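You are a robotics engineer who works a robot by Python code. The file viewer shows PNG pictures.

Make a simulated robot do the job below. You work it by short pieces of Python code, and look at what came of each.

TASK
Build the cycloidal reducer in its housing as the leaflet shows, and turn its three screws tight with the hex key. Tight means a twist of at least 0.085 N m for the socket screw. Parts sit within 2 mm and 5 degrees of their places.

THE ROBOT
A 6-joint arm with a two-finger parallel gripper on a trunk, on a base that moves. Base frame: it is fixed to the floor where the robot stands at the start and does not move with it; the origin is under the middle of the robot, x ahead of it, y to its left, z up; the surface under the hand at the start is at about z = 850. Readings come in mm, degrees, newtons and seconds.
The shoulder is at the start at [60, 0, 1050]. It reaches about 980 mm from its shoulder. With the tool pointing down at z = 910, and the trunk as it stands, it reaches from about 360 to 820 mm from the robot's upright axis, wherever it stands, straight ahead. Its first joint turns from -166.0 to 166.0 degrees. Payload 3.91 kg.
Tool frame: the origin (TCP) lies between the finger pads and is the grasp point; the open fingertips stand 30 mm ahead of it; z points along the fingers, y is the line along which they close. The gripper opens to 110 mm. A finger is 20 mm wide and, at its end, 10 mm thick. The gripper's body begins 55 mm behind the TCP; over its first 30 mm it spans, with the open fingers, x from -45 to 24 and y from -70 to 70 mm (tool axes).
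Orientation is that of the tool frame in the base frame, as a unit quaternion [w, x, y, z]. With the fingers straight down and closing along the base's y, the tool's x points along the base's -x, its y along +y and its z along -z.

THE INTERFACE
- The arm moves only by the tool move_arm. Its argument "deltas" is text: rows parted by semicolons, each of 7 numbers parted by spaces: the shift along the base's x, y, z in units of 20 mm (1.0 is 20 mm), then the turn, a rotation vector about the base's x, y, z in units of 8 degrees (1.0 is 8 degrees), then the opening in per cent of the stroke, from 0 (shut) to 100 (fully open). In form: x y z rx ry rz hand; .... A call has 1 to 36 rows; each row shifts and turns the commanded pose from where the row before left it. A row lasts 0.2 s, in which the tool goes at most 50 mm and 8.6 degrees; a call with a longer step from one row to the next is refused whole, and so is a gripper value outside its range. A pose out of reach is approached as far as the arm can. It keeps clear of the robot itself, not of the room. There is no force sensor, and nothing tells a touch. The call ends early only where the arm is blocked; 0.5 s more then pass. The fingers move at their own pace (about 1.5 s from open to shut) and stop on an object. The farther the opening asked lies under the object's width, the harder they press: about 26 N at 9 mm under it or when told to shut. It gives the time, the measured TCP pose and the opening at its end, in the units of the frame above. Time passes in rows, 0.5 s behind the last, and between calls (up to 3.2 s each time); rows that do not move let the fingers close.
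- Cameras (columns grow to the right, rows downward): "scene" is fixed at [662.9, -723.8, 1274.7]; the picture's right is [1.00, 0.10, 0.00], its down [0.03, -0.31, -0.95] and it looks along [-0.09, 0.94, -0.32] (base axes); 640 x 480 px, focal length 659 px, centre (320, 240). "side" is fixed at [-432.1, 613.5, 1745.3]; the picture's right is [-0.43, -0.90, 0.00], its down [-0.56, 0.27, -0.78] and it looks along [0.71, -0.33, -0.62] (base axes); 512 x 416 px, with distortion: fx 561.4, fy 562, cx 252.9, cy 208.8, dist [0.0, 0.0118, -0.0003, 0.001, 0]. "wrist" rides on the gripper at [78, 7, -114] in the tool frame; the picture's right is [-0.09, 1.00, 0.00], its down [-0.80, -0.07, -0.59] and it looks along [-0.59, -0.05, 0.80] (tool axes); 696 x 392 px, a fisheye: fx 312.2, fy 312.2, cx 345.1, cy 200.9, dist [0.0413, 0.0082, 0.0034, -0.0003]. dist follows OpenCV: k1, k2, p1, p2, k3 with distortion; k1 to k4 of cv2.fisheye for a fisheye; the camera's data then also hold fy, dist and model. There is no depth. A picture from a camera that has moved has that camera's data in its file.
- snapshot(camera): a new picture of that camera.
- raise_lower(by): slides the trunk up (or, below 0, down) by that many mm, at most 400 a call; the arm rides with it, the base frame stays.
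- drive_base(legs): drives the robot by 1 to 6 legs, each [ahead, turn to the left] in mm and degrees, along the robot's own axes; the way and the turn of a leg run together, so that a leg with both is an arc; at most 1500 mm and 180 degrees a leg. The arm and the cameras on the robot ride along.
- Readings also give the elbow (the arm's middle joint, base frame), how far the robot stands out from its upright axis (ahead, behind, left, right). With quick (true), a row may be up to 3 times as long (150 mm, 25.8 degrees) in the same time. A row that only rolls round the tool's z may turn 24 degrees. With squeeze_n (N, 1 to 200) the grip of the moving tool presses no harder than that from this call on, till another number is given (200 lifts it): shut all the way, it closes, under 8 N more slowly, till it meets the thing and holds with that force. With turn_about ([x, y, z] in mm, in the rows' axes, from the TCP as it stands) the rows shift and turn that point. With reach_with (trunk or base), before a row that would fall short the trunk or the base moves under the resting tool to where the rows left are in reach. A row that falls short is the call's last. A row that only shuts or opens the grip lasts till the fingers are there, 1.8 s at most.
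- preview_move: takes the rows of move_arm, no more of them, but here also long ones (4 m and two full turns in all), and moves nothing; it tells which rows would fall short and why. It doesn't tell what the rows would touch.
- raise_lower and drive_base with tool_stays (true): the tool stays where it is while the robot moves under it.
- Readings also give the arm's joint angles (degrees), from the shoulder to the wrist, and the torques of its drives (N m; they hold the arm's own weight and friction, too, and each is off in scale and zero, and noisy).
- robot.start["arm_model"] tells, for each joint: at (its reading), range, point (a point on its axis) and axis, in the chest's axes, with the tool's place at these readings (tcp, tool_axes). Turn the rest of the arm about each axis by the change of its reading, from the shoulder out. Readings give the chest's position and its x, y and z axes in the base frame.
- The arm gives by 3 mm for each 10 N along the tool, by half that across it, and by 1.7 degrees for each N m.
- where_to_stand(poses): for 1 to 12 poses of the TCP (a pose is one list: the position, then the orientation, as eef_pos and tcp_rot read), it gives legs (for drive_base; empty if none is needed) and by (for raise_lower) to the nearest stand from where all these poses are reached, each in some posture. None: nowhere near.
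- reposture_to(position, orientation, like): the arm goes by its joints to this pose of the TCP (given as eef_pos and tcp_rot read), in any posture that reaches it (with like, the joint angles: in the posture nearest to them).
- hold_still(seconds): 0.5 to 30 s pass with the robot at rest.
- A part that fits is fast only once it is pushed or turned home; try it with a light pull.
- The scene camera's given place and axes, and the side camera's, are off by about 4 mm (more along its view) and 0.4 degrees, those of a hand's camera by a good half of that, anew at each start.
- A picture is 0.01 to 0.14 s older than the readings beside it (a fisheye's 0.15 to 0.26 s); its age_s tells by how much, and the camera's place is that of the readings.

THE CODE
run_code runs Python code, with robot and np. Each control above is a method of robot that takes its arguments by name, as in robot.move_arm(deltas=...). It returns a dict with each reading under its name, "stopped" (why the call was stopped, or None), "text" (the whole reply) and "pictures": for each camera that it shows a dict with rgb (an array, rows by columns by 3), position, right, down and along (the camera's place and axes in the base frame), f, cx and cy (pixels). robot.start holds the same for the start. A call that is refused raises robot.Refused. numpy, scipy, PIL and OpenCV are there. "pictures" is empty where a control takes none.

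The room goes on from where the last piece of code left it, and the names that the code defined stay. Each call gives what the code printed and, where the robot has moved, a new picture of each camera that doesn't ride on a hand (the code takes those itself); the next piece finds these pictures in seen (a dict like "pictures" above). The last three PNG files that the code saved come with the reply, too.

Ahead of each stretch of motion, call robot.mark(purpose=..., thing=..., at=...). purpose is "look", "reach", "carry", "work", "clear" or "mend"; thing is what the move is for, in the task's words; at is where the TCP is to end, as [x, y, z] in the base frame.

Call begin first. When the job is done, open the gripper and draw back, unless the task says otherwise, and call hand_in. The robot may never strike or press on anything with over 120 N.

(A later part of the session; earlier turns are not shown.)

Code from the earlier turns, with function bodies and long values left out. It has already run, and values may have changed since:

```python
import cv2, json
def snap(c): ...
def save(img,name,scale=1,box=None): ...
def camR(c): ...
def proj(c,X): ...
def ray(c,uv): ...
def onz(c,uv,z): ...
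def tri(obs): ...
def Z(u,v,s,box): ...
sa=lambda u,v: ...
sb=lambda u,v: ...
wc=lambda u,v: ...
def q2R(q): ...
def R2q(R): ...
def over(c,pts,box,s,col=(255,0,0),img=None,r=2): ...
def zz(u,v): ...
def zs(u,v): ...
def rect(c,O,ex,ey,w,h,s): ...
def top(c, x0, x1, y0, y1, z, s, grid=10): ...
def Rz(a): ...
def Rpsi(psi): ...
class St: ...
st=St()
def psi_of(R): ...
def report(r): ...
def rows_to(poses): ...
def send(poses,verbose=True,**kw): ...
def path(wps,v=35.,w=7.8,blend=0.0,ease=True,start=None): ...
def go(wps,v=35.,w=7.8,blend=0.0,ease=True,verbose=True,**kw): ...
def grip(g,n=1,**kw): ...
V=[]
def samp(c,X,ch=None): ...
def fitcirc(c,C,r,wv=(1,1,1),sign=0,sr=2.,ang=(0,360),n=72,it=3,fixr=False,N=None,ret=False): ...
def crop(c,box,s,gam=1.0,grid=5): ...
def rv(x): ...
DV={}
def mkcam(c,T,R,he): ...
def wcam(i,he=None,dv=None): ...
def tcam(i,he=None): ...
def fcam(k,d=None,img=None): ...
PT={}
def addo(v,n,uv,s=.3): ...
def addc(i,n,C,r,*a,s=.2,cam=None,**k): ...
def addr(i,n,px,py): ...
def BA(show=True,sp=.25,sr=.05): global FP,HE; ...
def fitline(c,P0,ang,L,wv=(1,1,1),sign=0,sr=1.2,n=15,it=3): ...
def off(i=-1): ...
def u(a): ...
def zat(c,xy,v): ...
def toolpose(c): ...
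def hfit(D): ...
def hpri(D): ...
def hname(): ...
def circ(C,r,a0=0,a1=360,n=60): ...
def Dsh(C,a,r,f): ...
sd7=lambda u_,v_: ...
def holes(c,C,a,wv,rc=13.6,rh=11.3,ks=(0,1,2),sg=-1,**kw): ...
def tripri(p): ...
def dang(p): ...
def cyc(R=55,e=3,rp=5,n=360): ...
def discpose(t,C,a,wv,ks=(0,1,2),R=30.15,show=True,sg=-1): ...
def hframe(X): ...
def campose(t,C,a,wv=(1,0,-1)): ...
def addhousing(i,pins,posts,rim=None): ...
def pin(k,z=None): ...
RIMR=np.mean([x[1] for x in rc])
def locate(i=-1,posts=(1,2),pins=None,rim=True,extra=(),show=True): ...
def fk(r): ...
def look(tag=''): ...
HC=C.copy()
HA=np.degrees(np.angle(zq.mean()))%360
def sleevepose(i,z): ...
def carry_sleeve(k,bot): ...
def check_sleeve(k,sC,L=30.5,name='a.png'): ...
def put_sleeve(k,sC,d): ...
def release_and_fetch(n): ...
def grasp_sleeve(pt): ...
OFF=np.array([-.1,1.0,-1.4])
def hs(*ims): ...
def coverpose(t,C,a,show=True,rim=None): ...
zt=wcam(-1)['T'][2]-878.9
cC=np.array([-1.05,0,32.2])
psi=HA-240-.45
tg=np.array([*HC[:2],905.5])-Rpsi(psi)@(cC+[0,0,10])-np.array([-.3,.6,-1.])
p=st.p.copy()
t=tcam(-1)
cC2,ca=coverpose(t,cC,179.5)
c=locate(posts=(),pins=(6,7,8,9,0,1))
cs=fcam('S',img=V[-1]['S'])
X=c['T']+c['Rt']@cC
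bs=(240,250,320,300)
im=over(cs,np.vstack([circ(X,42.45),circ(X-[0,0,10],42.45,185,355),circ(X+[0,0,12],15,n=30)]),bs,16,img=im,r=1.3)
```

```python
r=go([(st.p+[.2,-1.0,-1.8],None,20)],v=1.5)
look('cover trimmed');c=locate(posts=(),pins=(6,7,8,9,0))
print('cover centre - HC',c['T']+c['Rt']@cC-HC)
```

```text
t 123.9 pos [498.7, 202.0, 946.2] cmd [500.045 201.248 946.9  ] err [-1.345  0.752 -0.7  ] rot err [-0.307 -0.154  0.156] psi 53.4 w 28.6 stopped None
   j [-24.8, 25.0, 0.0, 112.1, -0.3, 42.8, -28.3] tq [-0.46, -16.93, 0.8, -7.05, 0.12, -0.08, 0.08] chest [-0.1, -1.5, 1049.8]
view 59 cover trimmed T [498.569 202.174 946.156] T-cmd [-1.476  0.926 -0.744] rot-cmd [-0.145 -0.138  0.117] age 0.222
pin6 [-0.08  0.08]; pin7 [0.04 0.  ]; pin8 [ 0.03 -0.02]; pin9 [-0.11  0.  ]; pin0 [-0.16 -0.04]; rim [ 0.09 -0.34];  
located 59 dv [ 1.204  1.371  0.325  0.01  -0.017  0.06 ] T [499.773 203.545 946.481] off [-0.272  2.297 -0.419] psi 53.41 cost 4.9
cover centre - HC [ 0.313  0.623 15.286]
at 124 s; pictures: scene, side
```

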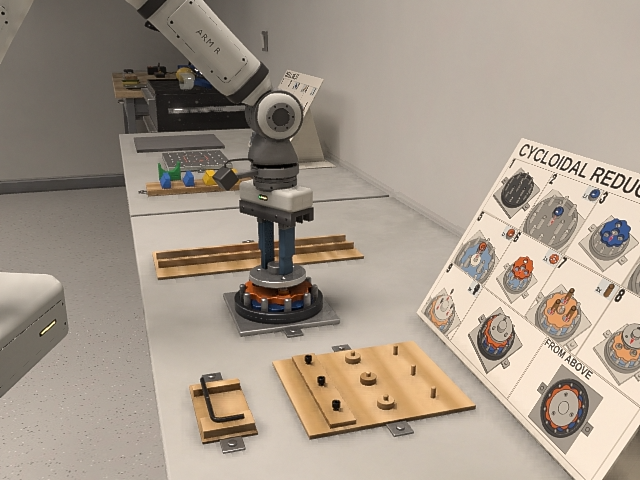

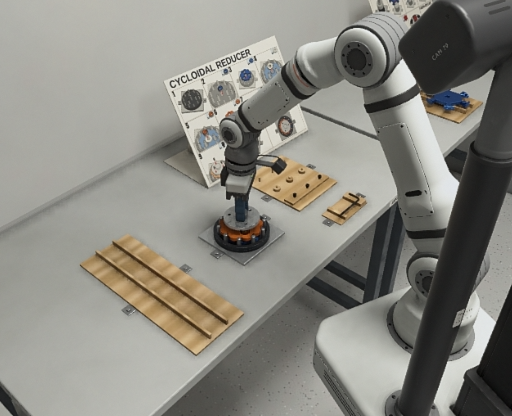

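```python
p=st.p+[-.25,-.5,0]
r=go([(p+[0,0,-1],None,20,1.2),([p[0],p[1],939.5],None,20,2)])
look('cover entering');c=locate(posts=(),pins=(6,7,8,9,0))
print('cover centre - HC',c['T']+c['Rt']@cC-HC);coverpose(tcam(-1),cC,179.5)
if toolpose(V[-1])[0][2]-st.p[2]<.5:
    r=go([([p[0],p[1],935.5],None,20,2)])
    look('cover seated');c=locate(posts=(),pins=(6,7,8,9,0))
    print('cover centre - HC',c['T']+c['Rt']@cC-HC);coverpose(tcam(-1),cC,179.5)
save(crop(c,(230,10,460,230),6,.8),'a.png');save(crop(V[-1]['S'],(235,250,325,320),12,.8),'b.png')
```

```text
t 125.5 pos [500.0, 201.4, 938.4] cmd [499.795 200.748 939.5  ] err [ 0.205  0.652 -1.1  ] rot err [-0.051 -0.154  0.104] psi 53.3 w 28.6 stopped None
   j [-24.7, 25.8, 0.0, 112.3, -0.2, 41.8, -28.4] tq [-0.48, -15.76, 0.94, -6.81, 0.0, 0.32, 0.05] chest [-0.0, -1.4, 1049.8]
view 60 cover entering T [499.459 202.094 939.035] T-cmd [-0.336  1.346 -0.465] rot-cmd [-0.05  -0.117  0.057] age 0.224
pin6 [-0.02  0.13]; pin7 [ 0.12 -0.  ]; pin8 [-0.03 -0.04]; pin9 [-0.12  0.01]; pin0 [-0.14 -0.01]; rim [ 0.03 -0.33];  
located 60 dv [ 0.154  0.726  0.478  0.002 -0.006  0.087] T [499.612 202.82  939.513] off [-0.183  2.072  0.013] psi 53.38 cost 2.9
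cover centre - HC [ 0.134 -0.053  8.318]
cover [-1.067  0.121 32.621] ang 179.54 res [-0.155 -0.035  0.052  0.138  0.091 -0.107] [(np.float64(3.24), np.float64(0.1)), (np.float64(3.51), np.float64(0.21)), (np.float64(3.61), np.float64(0.13))]
t 126.4 pos [500.0, 201.3, 938.3] cmd [499.795 200.748 935.5  ] err [0.205 0.552 2.8  ] rot err [ 0.103 -0.205  0.104] psi 53.3 w 28.6 stopped None
   j [-24.7, 25.8, 0.0, 112.4, 0.0, 41.6, -28.6] tq [0.68, -10.45, 1.03, -2.8, -0.07, 0.38, -0.14] chest [-0.5, -1.5, 1050.0]
view 61 cover seated T [499.435 201.93  937.64 ] T-cmd [-0.36   1.182  2.14 ] rot-cmd [ 0.088 -0.189  0.045] age 0.225
pin7 [ 0.12 -0.02]; pin8 [-0.06  0.  ]; pin9 [-0.09  0.01]; rim [-0.02 -0.33];  
located 61 dv [ 0.168  0.727  0.589  0.01  -0.     0.072] T [499.602 202.657 938.23 ] off [-0.193  1.909  2.73 ] psi 53.35 cost 2.6
cover centre - HC [ 0.162 -0.134  7.038]
cover [-1.099  0.121 32.716] ang 179.49 res [-0.154 -0.025  0.057  0.134  0.085 -0.111] [(np.float64(3.26), np.float64(0.09)), (np.float64(3.53), np.float64(0.22)), (np.float64(3.59), np.float64(0.14))]
at 126 s; pictures: scene, side, a.png, b.png
```

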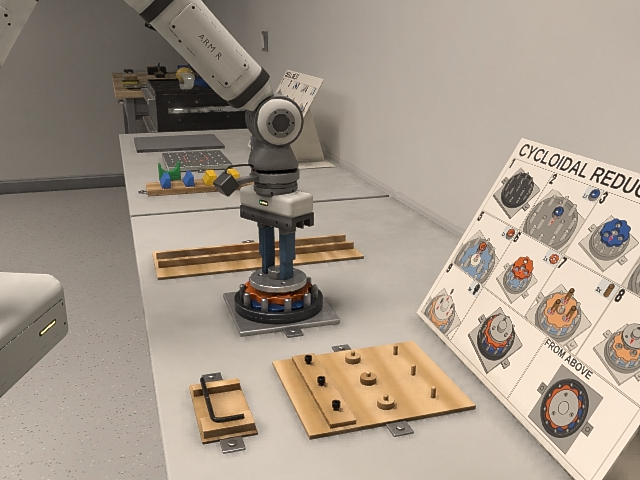

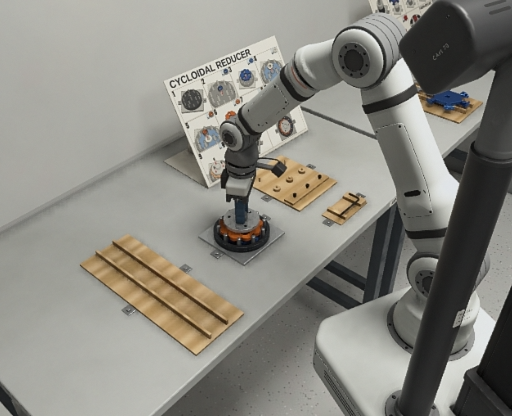

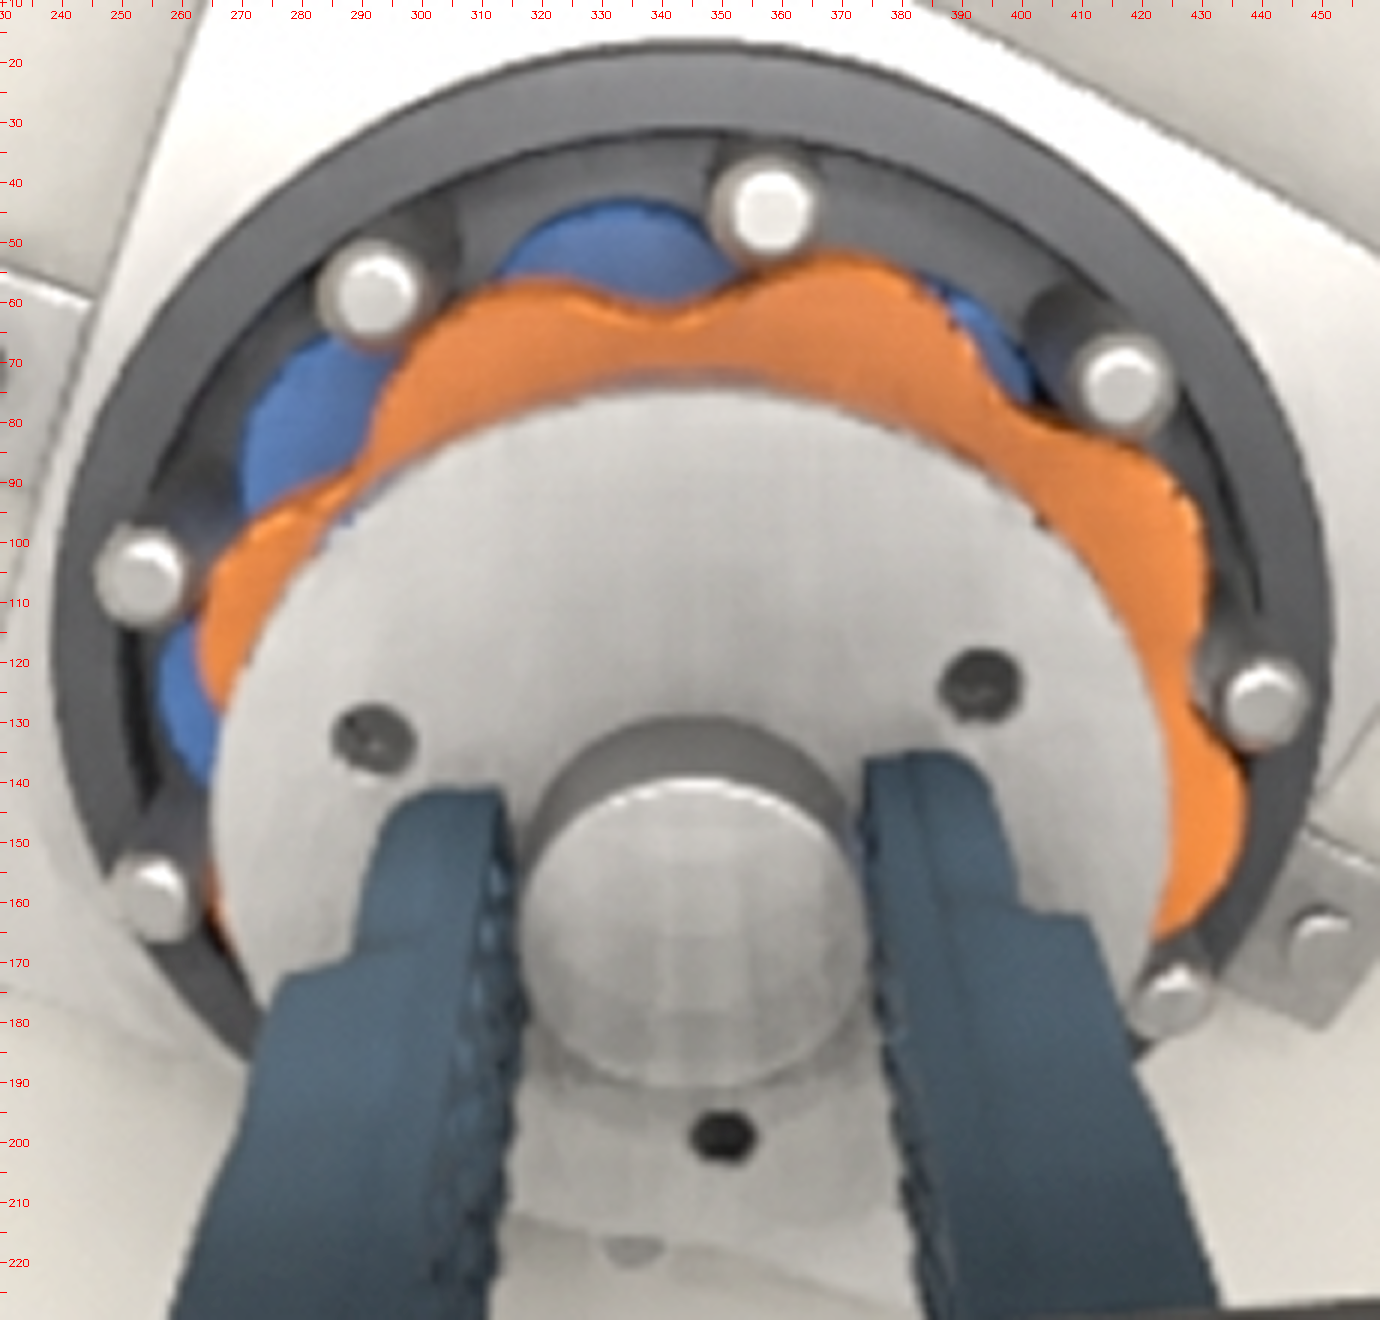

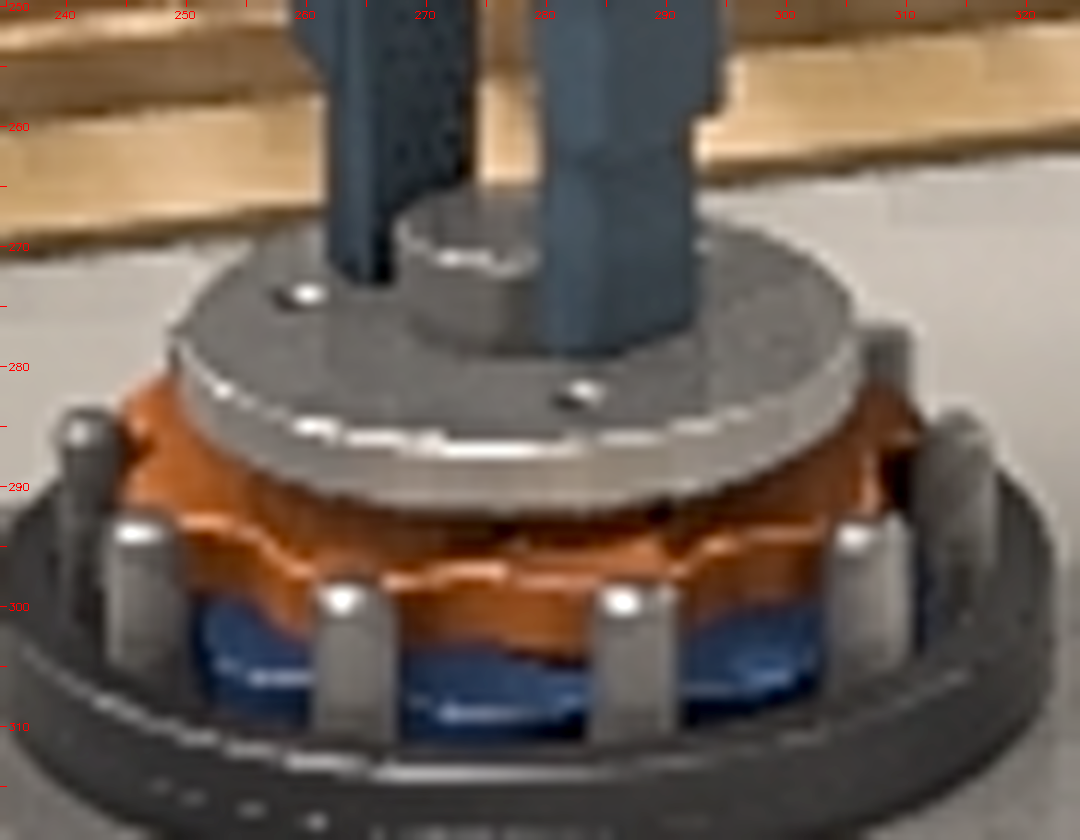

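```python
robot.mark(purpose='clear',thing='cover',at=[500,202,960])
p=st.p.copy()
send([(p+[0,0,2.5],st.R,20),(p+[0,0,3.5],st.R,37)],verbose=False)
look('cover released');c=locate(posts=(),pins=(6,7,8,9,0));CVC,cva=coverpose(c,[*HC[:2],905.6],HA+120);print(CVC-HC,cva-HA-120)
def fetch_screw(n,psi,zup=958):
    p=st.p.copy();h=PT[n]-[0,.6,0];h[2]=913;d=h-p;d[2]=0;d/=np.linalg.norm(d)
    robot.mark(purpose='reach',thing='socket screw',at=[PT[n][0],PT[n][1],895.5])
    ps0=psi_of(st.R)
    go([([p[0],p[1],zup],None,None,12),(np.array([p[0],p[1],zup+14])+30*d,Rpsi(ps0+.15*(psi-ps0)),24),(h-25*d+[0,0,25],Rpsi(psi),24),(h+[0,0,3],None,24,14),(h,None,24,6)],v=35,blend=.7)
    c=look('over '+n);return c
psi=HA-240+25
c=fetch_screw('sc1',psi)
X=PT['sc1'];save(hs(crop(c,(315,115,375,175),12,.5),top(c,X[0]-9,X[0]+9,X[1]-9,X[1]+9,X[2],40,2)),'a.png')
save(crop(V[-1]['S'],(290,335,350,415),12,.6),'b.png')
```

```text
view 62 cover released T [499.121 201.381 938.128] T-cmd [-0.674  0.633 -0.872] rot-cmd [0.046 0.187 0.047] age 0.226
pin6 [0.06 0.03]; pin7 [0.06 0.05]; pin8 [-0.08 -0.01]; pin9 [-0.05 -0.02]; pin0 [0.13 0.06]; rim [-0.06 -0.42];  
located 62 dv [-0.084  0.543 -0.075  0.019 -0.002  0.063] T [499.037 201.924 938.053] off [-0.758  1.177 -0.947] psi 53.34 cost 2.5
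cover [500.038 203.338 906.588] ang 413.73 res [-0.088 -0.16   0.135 -0.    -0.056  0.14 ] [(np.float64(3.39), np.float64(0.17)), (np.float64(3.53), np.float64(0.21)), (np.float64(3.4), np.float64(0.28))]
[-0.135 -0.351  7.593] 0.04495419243011156
t 130.0 pos [568.6, 20.7, 911.6] cmd [568.948  19.737 913.   ] err [-0.348  0.963 -1.4  ] rot err [-0.145  0.177 -0.199] psi 78.5 w 23.8 stopped None
   j [-2.3, 31.1, 0.0, 108.1, -0.2, 40.9, -76.0] tq [0.15, -17.58, 0.99, -6.21, 0.05, -0.14, 0.08] chest [-0.0, -1.5, 1049.9]
view 63 over sc1 T [568.221  20.943 912.335] T-cmd [-0.727  1.206 -0.665] rot-cmd [-0.081  0.087 -0.159] age 0.195
at 130 s; pictures: scene, side, a.png, b.png
```

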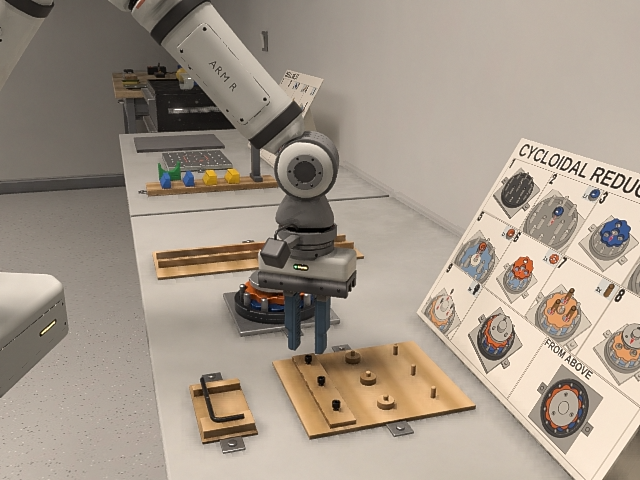

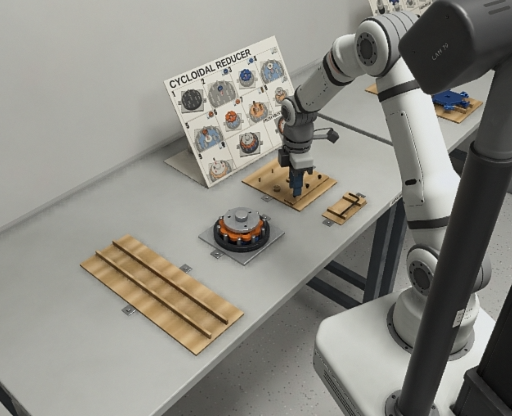

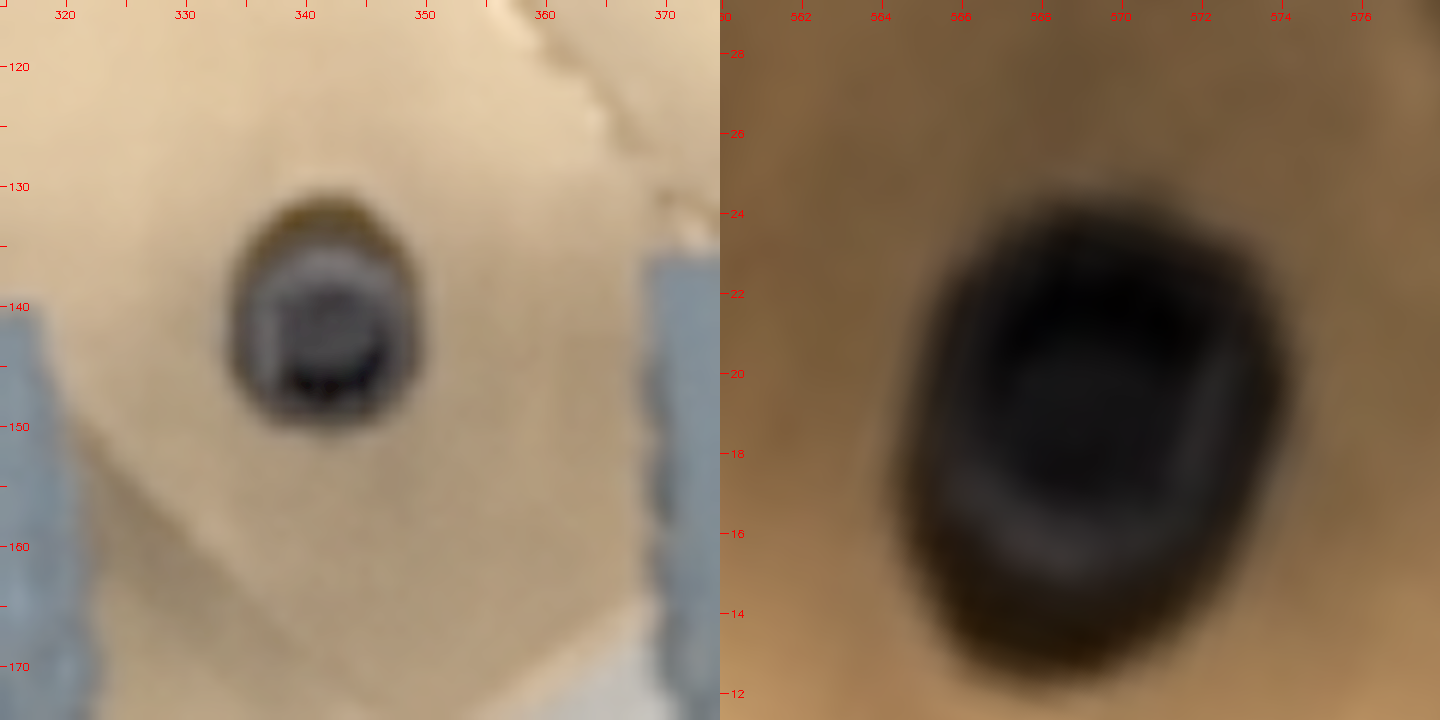

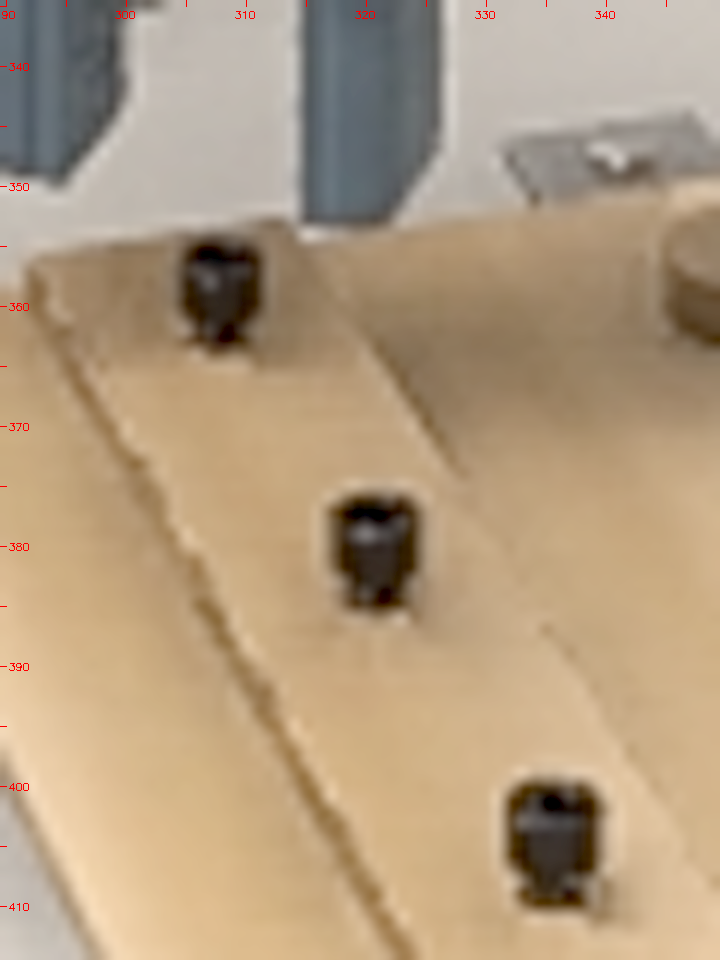

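```python
def avg(cam,n=6):
    c=snap(cam);a=c['rgb'].astype(float)
    for i in range(n-1): a+=snap(cam)['rgb']
    return a/n
def enh(a,box,s,lo=None,hi=None,gam=.6,gray=False):
    x=a[box[1]:box[3],box[0]:box[2]].astype(np.float32)
    if gray: x=np.repeat(x.mean(2,keepdims=True),3,2)
    x=cv2.resize(x,None,fx=s,fy=s,interpolation=cv2.INTER_LANCZOS4);lo=x.min() if lo is None else lo;hi=x.max() if hi is None else hi
    return (255*np.clip((x-lo)/(hi-lo),0,1)**gam).astype(np.uint8)
def head_in_tool(n,i=-1):
    c=wcam(i);ps=psi_of(c['Rt']);X=fitcirc(c,PT[n]+[.3,-.5,0],4.75,(1,1,1),-1,sr=1.6,ang=(ps-95,ps+95),fixr=True);pt=c['Rt'].T@(X[0]-c['T']);print('head',X,'in tool',pt);return pt
def grasp_screw(pt):
    z0=wcam(-1)['T'][2]-st.p[2]
    p=st.p+st.R@np.array([pt[0],pt[1],0]);p[2]=895.3-z0+.3
    send(path([(p+[0,0,8],None,22),(p,None,22)],v=8,blend=.5)+[(p,st.R,0)])
    look('screw gripped');V[-1]['avg']=avg('wrist')
    save(hs(enh(V[-1]['avg'],(320,130,370,180),14,0,110),crop(V[-1]['S'],(285,335,350,420),8,.7)),'a.png')
pt=head_in_tool('sc1');grasp_screw(pt)
```

```text
head (array([569.508,  19.467, 870.892]), 4.75, np.float64(0.10740704446677629)) in tool [ 1.12  -1.605 41.443]
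t 131.9 pos [568.8, 20.0, 894.4] cmd [570.301  18.323 896.265] err [-1.501  1.677 -1.865] rot err [-0.145  0.177 -0.199] psi 78.5 w 8.7 stopped None
   j [-2.1, 32.9, 0.0, 108.3, -0.2, 39.0, -76.2] tq [0.01, -17.65, 0.91, -6.4, 0.15, -0.04, 0.03] chest [-0.1, -1.5, 1049.8]
view 64 screw gripped T [568.733  19.266 895.003] T-cmd [-1.569  0.943 -1.263] rot-cmd [-0.112  0.167 -0.131] age 0.197
at 132 s; pictures: scene, side, a.png
```

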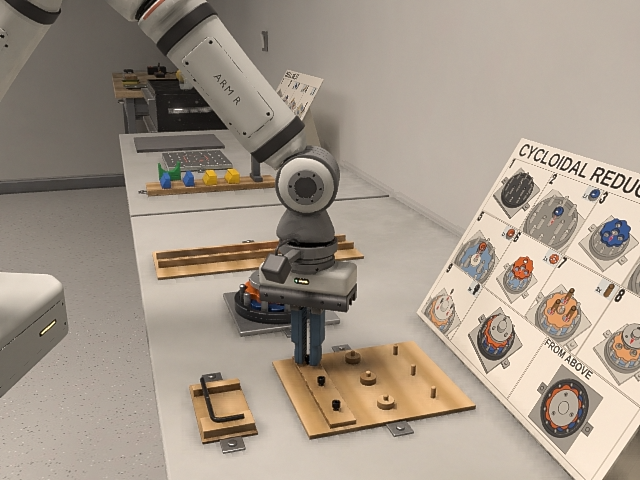

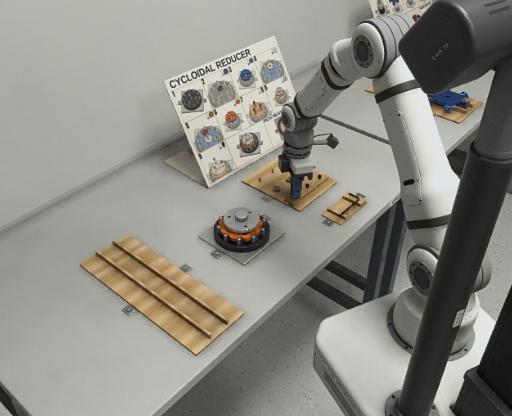

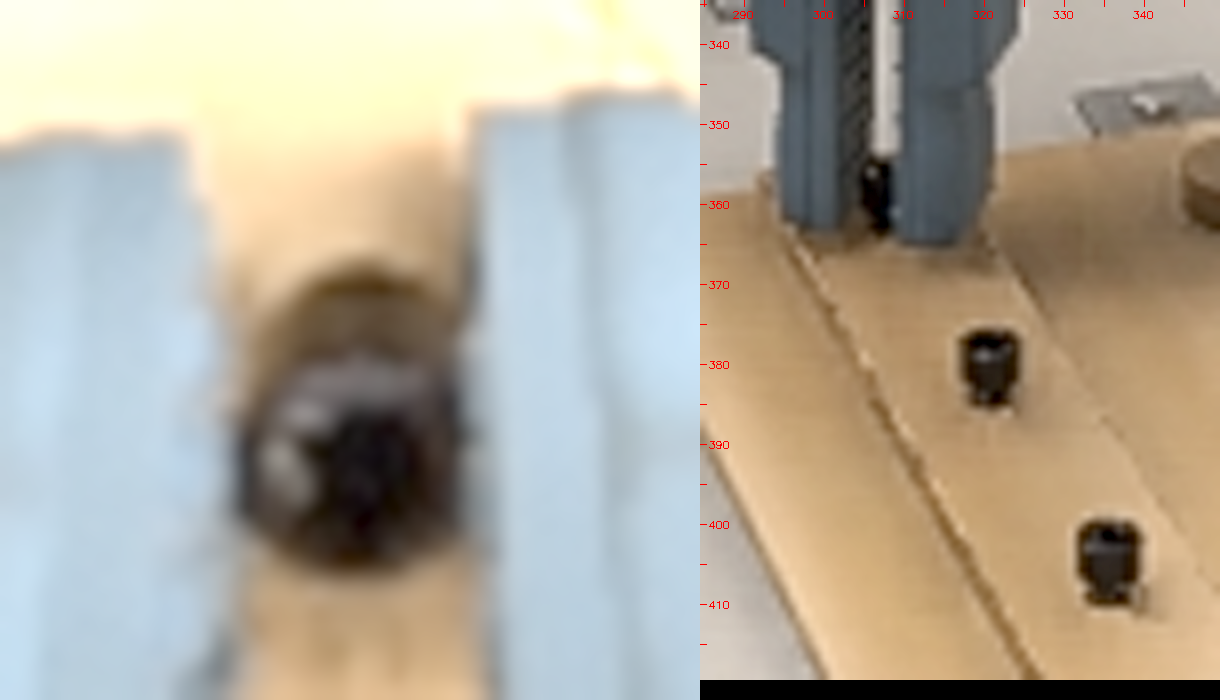

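```python
def screw_in_hand(zt,i=-1):
    t=tcam(i);a=fitcirc(t,[-.5,0,zt],4.75,(1,1,1),-1,sr=1.6,ang=(125,235),fixr=True);b=fitcirc(t,[-.5,0,zt+6],4.75,(1,1,1),-1,sr=1.6,ang=(-50,50),fixr=True);print('head top',a,'head bottom',b);return a[0],b[0]
zt=wcam(-1)['T'][2]-870.9;a,b=screw_in_hand(zt)
def carry_screw(k,tip):
    tg=np.array([*PT['P%d'%k][:2],909.5])-st.R@tip-OFF
    p=st.p.copy();d=tg-p;d[2]=0;d/=np.linalg.norm(d)
    robot.mark(purpose='carry',thing='socket screw into the cover',at=[tg[0],tg[1],939])
    return go([(p+[0,0,20],None,0,10),(p+30*d+[0,0,66],None,0,28),(tg-22*d+[0,0,20],None,0,35),(tg+[0,0,3],None,0,12),(tg,None,0,5)],blend=.7)
OFF=np.array([-.6,.9,-1.]);tip=np.array([(a[0]+b[0])/2,0,zt+16.2]);r=carry_screw(1,tip)
c=look('screw over P1');V[-1]['avg']=avg('wrist');save(hs(crop(c,(280,40,410,190),6,.8),crop(V[-1]['S'],(260,245,320,300),14,.8)),'a.png')
```

```text
head top (array([-1.82 , -0.03 , 24.103]), 4.75, np.float64(0.07012735299628739)) head bottom (array([-1.465,  0.522, 30.103]), 4.75, np.float64(0.27372422029260707))
t 135.1 pos [517.3, 225.4, 950.0] cmd [518.254 225.42  950.803] err [-0.954 -0.02  -0.803] rot err [-0.218  0.266 -0.199] psi 78.5 w 8.6 stopped None
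   j [-26.2, 27.7, 0.0, 106.5, -0.1, 46.0, -52.3] tq [0.35, -16.56, 0.98, -6.79, 0.19, -0.11, -0.01] chest [-0.1, -1.4, 1049.8]
view 65 screw over P1 T [517.188 225.888 950.759] T-cmd [-1.066  0.468 -0.044] rot-cmd [-0.142  0.156 -0.102] age 0.201
at 135 s; pictures: scene, side, a.png
```

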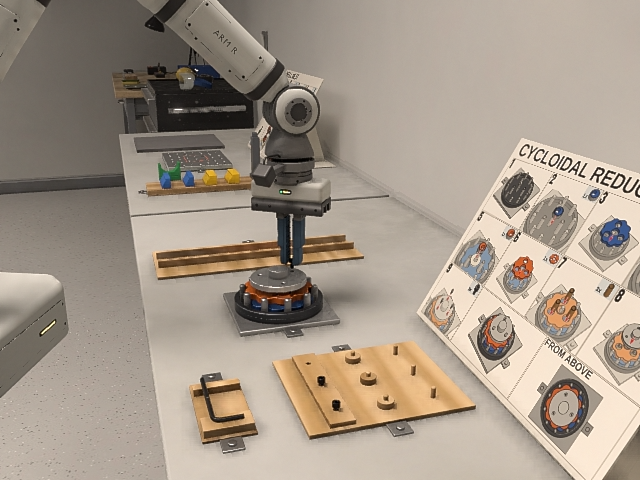

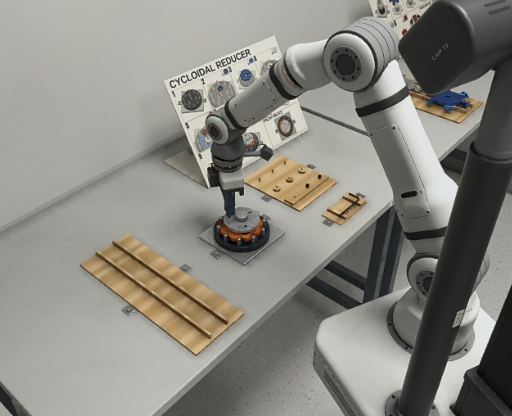

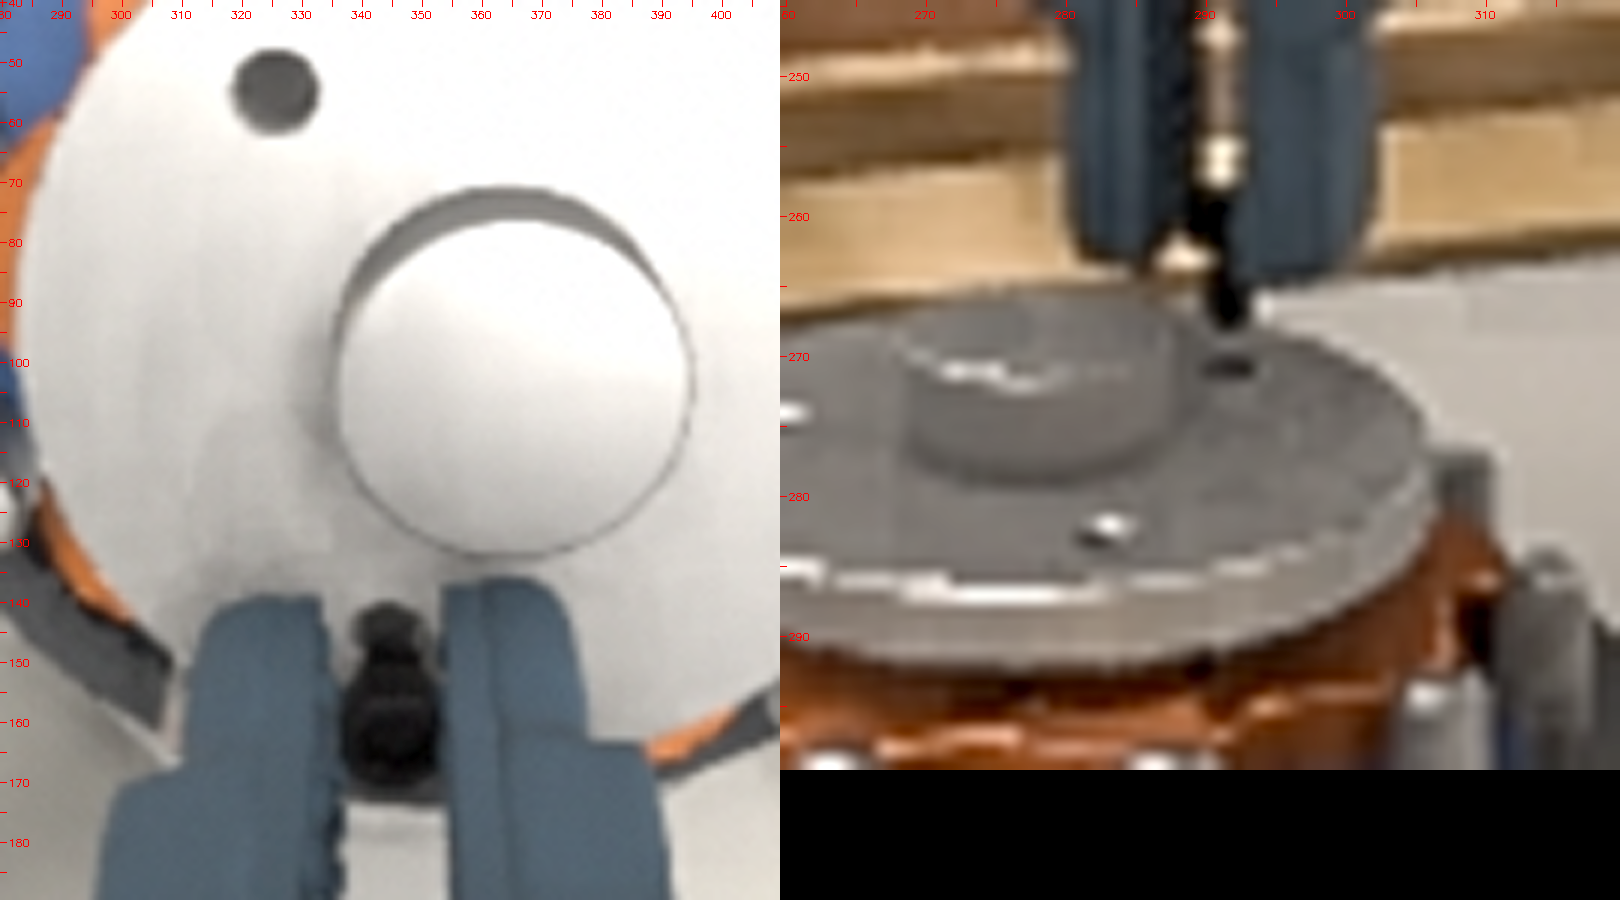

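```python
ZC=906.0
def locate_cover(i=-1,ks=(0,1,2),target=None,pins=()):
    c=wcam(i);ps=psi_of(c['Rt']);ex_=[]
    for k in ks:
        X=CVC+30*u(HA+120*k);X[2]=ZC
        kw=dict(sr=1.5) if k!=target else dict(sr=1.2,ang=(ps+100,ps+260),fixr=True)
        ex_.append(('h%d'%k,X,3.45,(1,1,1),-1,kw,.25))
    ex_.append(('knob',np.array([*CVC[:2],ZC]),15.,(1,1,1),-1,dict(sr=1.5,ang=(ps+125,ps+235),fixr=True),.3))
    return locate(i,posts=(),pins=pins,rim=False,extra=ex_)
CVC=np.array([HC[0]-.05,HC[1]-.15,ZC])
c=locate_cover(ks=(0,1,2),target=1);t=tcam(-1)
X=CVC+30*u(HA+120);hp=c['Rt'].T@(X-c['T']);print('hole in tool',hp);screw_in_hand(zt)
bx=(325,130,365,175);a1=enh(V[-1]['avg'],bx,16,0,140);a2=a1.copy()
over(t,circ(hp,3.45,n=24),bx,16,img=a2,r=1.5);over(t,np.vstack([circ([-1.65,0,zt],4.75,n=24),circ([-1.65,0,zt+6],4.75,-90,90,n=12),circ([-1.65,0,zt+16],2.7,-90,90,n=12)]),bx,16,(0,255,0),img=a2,r=1.5)
cs=fcam('S',img=V[-1]['S']);bs=(280,252,304,278);a3=enh(avg('scene'),bs,26,0,160);over(cs,[c['T']+c['Rt']@[-1.65,0,zt+k] for k in(0,6,16)]+[X],bs,26,img=a3)
save(hs(a1,a2,a3),'a.png')
```

```text
h0 [0.06 0.03]; h1 [-0.09 -0.14]; h2 [-0.03 -0.03]; knob [0.05 0.16];  
located 65 dv [-0.113 -0.137  0.198  0.006 -0.001 -0.032] T [517.075 225.751 950.957] off [-1.179  0.331  0.155] psi 78.55 cost 1.3
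hole in tool [-2.211 -0.51  44.95 ]
head top (array([-3.231, -1.083, 24.103]), 4.75, np.float64(0.5362890736970239)) head bottom (array([-0.39 ,  0.346, 30.103]), 4.75, np.float64(0.4567881771151123))
at 135 s; pictures: a.png
```

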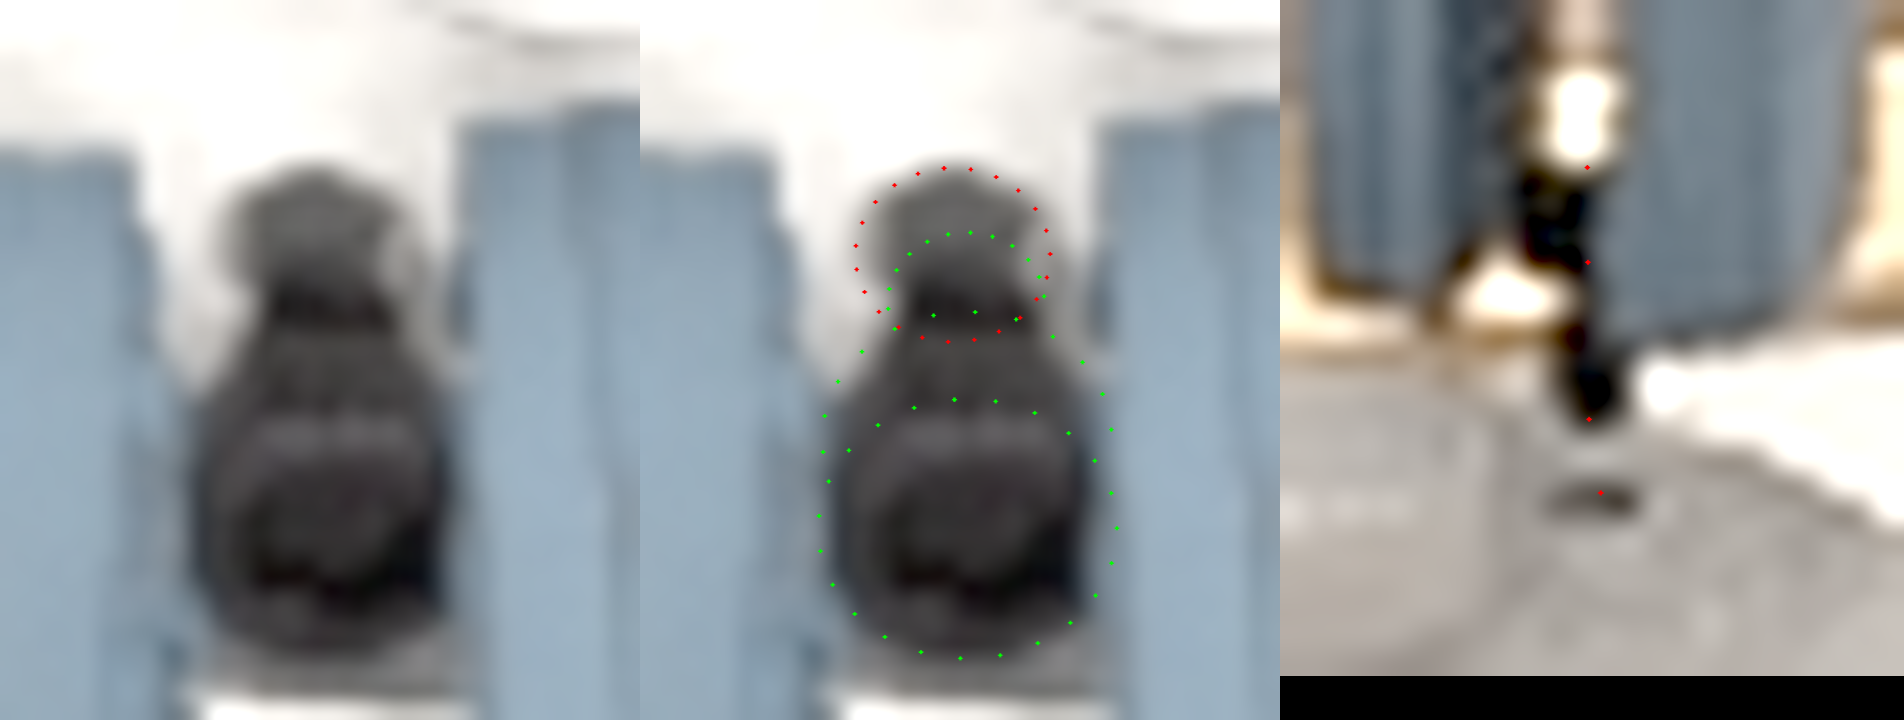

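```python
sx=np.array([-2.1,-.1,0])
p=st.p+st.R@np.array([-.1,-.35,0])
r=go([(p+[0,0,-2],None,0,2),([p[0],p[1],938.0],None,0,3)])
look('screw in hole');c=locate_cover(ks=(0,2));V[-1]['avg']=avg('wrist')
a1=enh(V[-1]['avg'],bx,16,0,140);a3=enh(avg('scene'),bs,26,0,160);save(hs(a1,a3),'a.png')
```

```text
t 136.7 pos [518.6, 225.7, 939.3] cmd [518.617 225.449 938.   ] err [-0.017  0.251  1.3  ] rot err [-0.218  0.266 -0.199] psi 78.5 w 8.6 stopped None
   j [-26.2, 28.9, 0.0, 106.7, -0.1, 44.7, -52.2] tq [0.14, -14.23, 0.9, -5.64, 0.25, -0.35, 0.02] chest [-0.5, -1.6, 1050.0]
view 66 screw in hole T [518.008 226.079 939.083] T-cmd [-0.608  0.63   1.083] rot-cmd [-0.156  0.191 -0.122] age 0.202
h0 [-0.02  0.02]; h2 [-0.01 -0.13]; knob [0.06 0.13];  
located 66 dv [-0.094  0.208  0.119  0.001  0.009 -0.034] T [517.914 226.288 939.202] off [-0.703  0.838  1.202] psi 78.52 cost 1.0
at 137 s; pictures: scene, side, a.png
```

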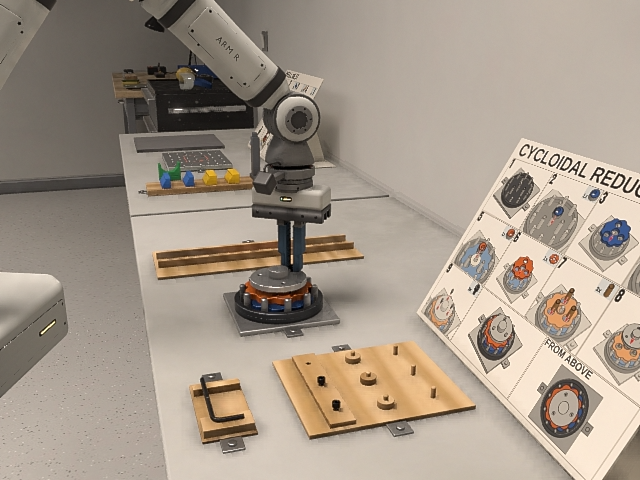

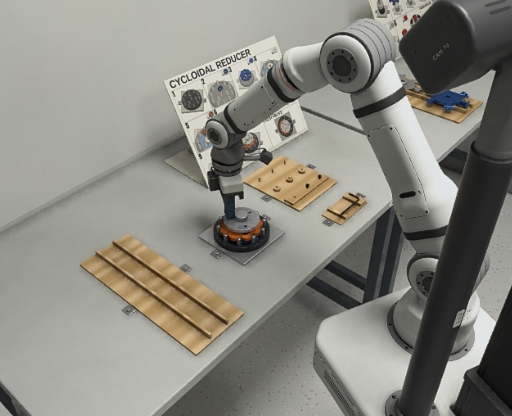

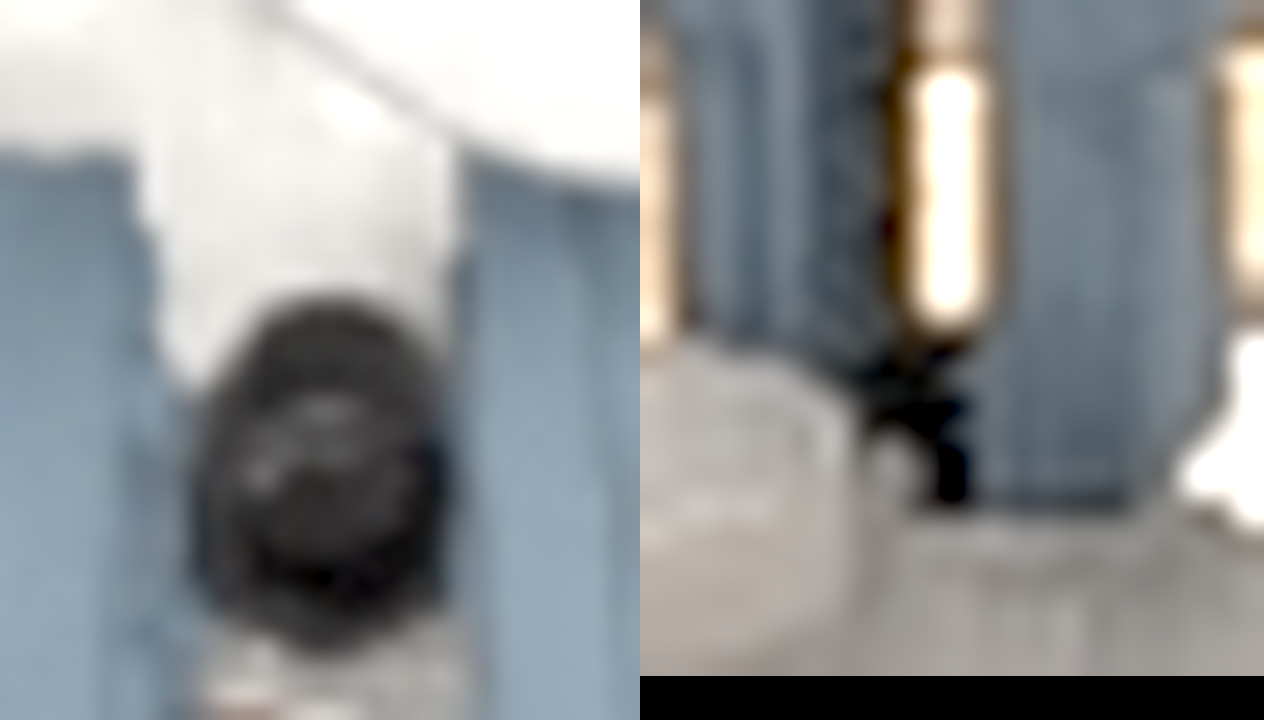

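```python
def turn_about(ax,deg,n,dz=0,g=None):
    """ax: point in the tool frame; turn about the upright through it"""
    P0=st.p+st.R@ax;out=[]
    for k in range(1,n+1):
        f=k/n;R=Rz(deg*f)@st.R;out.append((P0-R@ax+[0,0,dz*f],R,st.g if g is None else g))
    return out
robot.mark(purpose='work',thing='start the screw in its thread',at=list(st.p))
r=send(turn_about(sx,-43,6,dz=-.3))
look('screw started');c=locate_cover(ks=(0,2));a1=enh(avg('wrist'),bx,16,0,140);z1=c['T'][2]
r=go([(st.p+[0,0,4.0],None,0)],v=2)
look('screw pulled');c=locate_cover(ks=(0,2));a2=enh(avg('wrist'),bx,16,0,140);print('rise',c['T'][2]-z1)
save(hs(a1,a2),'a.png')
```

```text
t 138.3 pos [515.7, 225.8, 938.2] cmd [517.363 226.345 937.7  ] err [-1.663 -0.545  0.5  ] rot err [ 0.14  -0.436  0.066] psi 35.7 w 8.6 stopped None
   j [-26.4, 28.5, 0.0, 107.4, -0.1, 43.7, -9.3] tq [-1.03, -13.03, 0.85, -4.29, 0.55, 0.27, 0.07] chest [-0.4, -1.8, 1049.9]
view 67 screw started T [516.359 226.506 938.672] T-cmd [-1.004  0.161  0.972] rot-cmd [ 0.113 -0.309  0.075] age 0.22
h0 [-2.06 -1.09]; h2 [0.28 1.18]; knob [ 0.11 -0.54];  
located 67 dv [ 1.854 -1.462  0.046 -0.017 -0.025  0.512] T [518.212 225.044 938.717] off [ 0.849 -1.301  1.017] psi 36.27 cost 57.8
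t 139.1 pos [515.9, 225.8, 938.2] cmd [517.363 226.345 941.7  ] err [-1.463 -0.545 -3.5  ] rot err [ 0.07  -0.218 -0.043] psi 35.6 w 8.6 stopped None
   j [-26.3, 28.5, 0.0, 107.3, 0.1, 44.0, -9.5] tq [-0.41, -17.28, 0.82, -6.01, 0.32, 0.74, 0.03] chest [0.2, -1.4, 1049.7]
view 68 screw pulled T [516.211 226.334 939.362] T-cmd [-1.152 -0.011 -2.338] rot-cmd [ 0.127 -0.143  0.053] age 0.205
h0 [-0.11 -0.09]; h2 [-0.05 -0.01]; knob [0.13 0.05];  
located 68 dv [ 0.56   0.392 -0.116  0.002 -0.004  0.014] T [516.771 226.727 939.246] off [-0.592  0.382 -2.454] psi 35.75 cost 1.2
rise 0.528757768464061
at 139 s; pictures: scene, side, a.png
```

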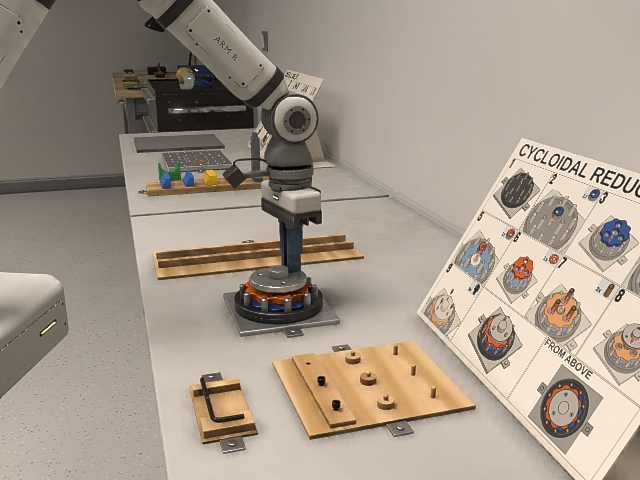

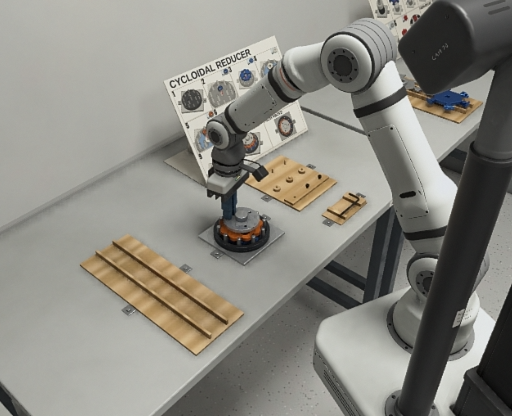

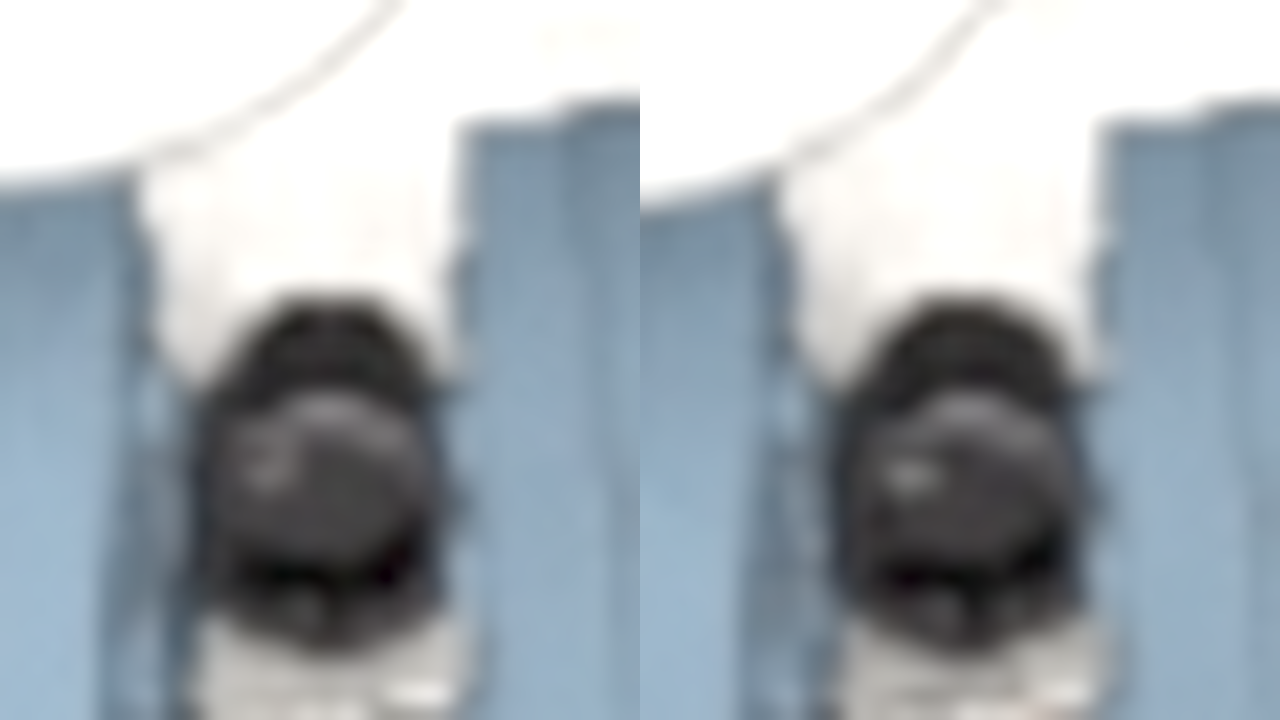

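```python
robot.mark(purpose='clear',thing='socket screw',at=[st.p[0],st.p[1],958])
p=st.p+[0,0,-2]
send([(p,st.R,0),(p,st.R,17)],verbose=False)
look('screw 1 released');c=locate_cover(ks=(0,2));V[-1]['avg']=avg('wrist',10);a1=enh(V[-1]['avg'],(325,135,365,180),18,0,120)
psi=HA-300+22
c=fetch_screw('sc2',psi);V[-1]['avg']=avg('wrist',10);a2=enh(V[-1]['avg'],(325,120,365,165),18,0,120)
save(hs(a1,a2),'a.png');save(enh(avg('scene',10),(240,255,320,300),14,0,200,.8),'b.png')
def head_in_tool(n,i=-1):
    c=wcam(i);ps=psi_of(c['Rt']);X=fitcirc(c,PT[n]+[.3,-.5,0],4.4,(1,1,1),-1,sr=1.8,ang=(ps-95,ps+95));pt=c['Rt'].T@(X[0]-c['T']);print('head',X,'in tool',pt);return pt
pt=head_in_tool('sc2')
```

```text
view 69 screw 1 released T [516.275 226.337 938.76 ] T-cmd [-1.088 -0.008 -0.94 ] rot-cmd [ 0.071 -0.087  0.077] age 0.206
h0 [-0.12 -0.01]; h2 [-0.03 -0.02]; knob [0.11 0.03];  
located 69 dv [ 0.46   0.375  0.022 -0.001 -0.003  0.006] T [516.735 226.712 938.782] off [-0.628  0.367 -0.918] psi 35.76 cost 0.8
t 143.1 pos [590.6, -30.5, 910.8] cmd [590.847 -30.585 913.   ] err [-0.247  0.085 -2.2  ] rot err [-0.129  0.098  0.061] psi 15.7 w 23.5 stopped None
   j [3.2, 33.6, 0.0, 103.6, -0.2, 42.9, -18.8] tq [-0.44, -18.02, 0.68, -6.71, 0.03, -0.1, 0.06] chest [-0.1, -1.5, 1049.8]
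view 70 over sc2 T [590.376 -29.853 911.767] T-cmd [-0.471  0.732 -1.233] rot-cmd [-0.106  0.055  0.049] age 0.209
head (array([591.468, -29.324, 870.89 ]), np.float64(4.833219897960171), np.float64(0.09110718853890264)) in tool [-1.253  0.276 40.875]
at 143 s; pictures: scene, side, a.png, b.png
```

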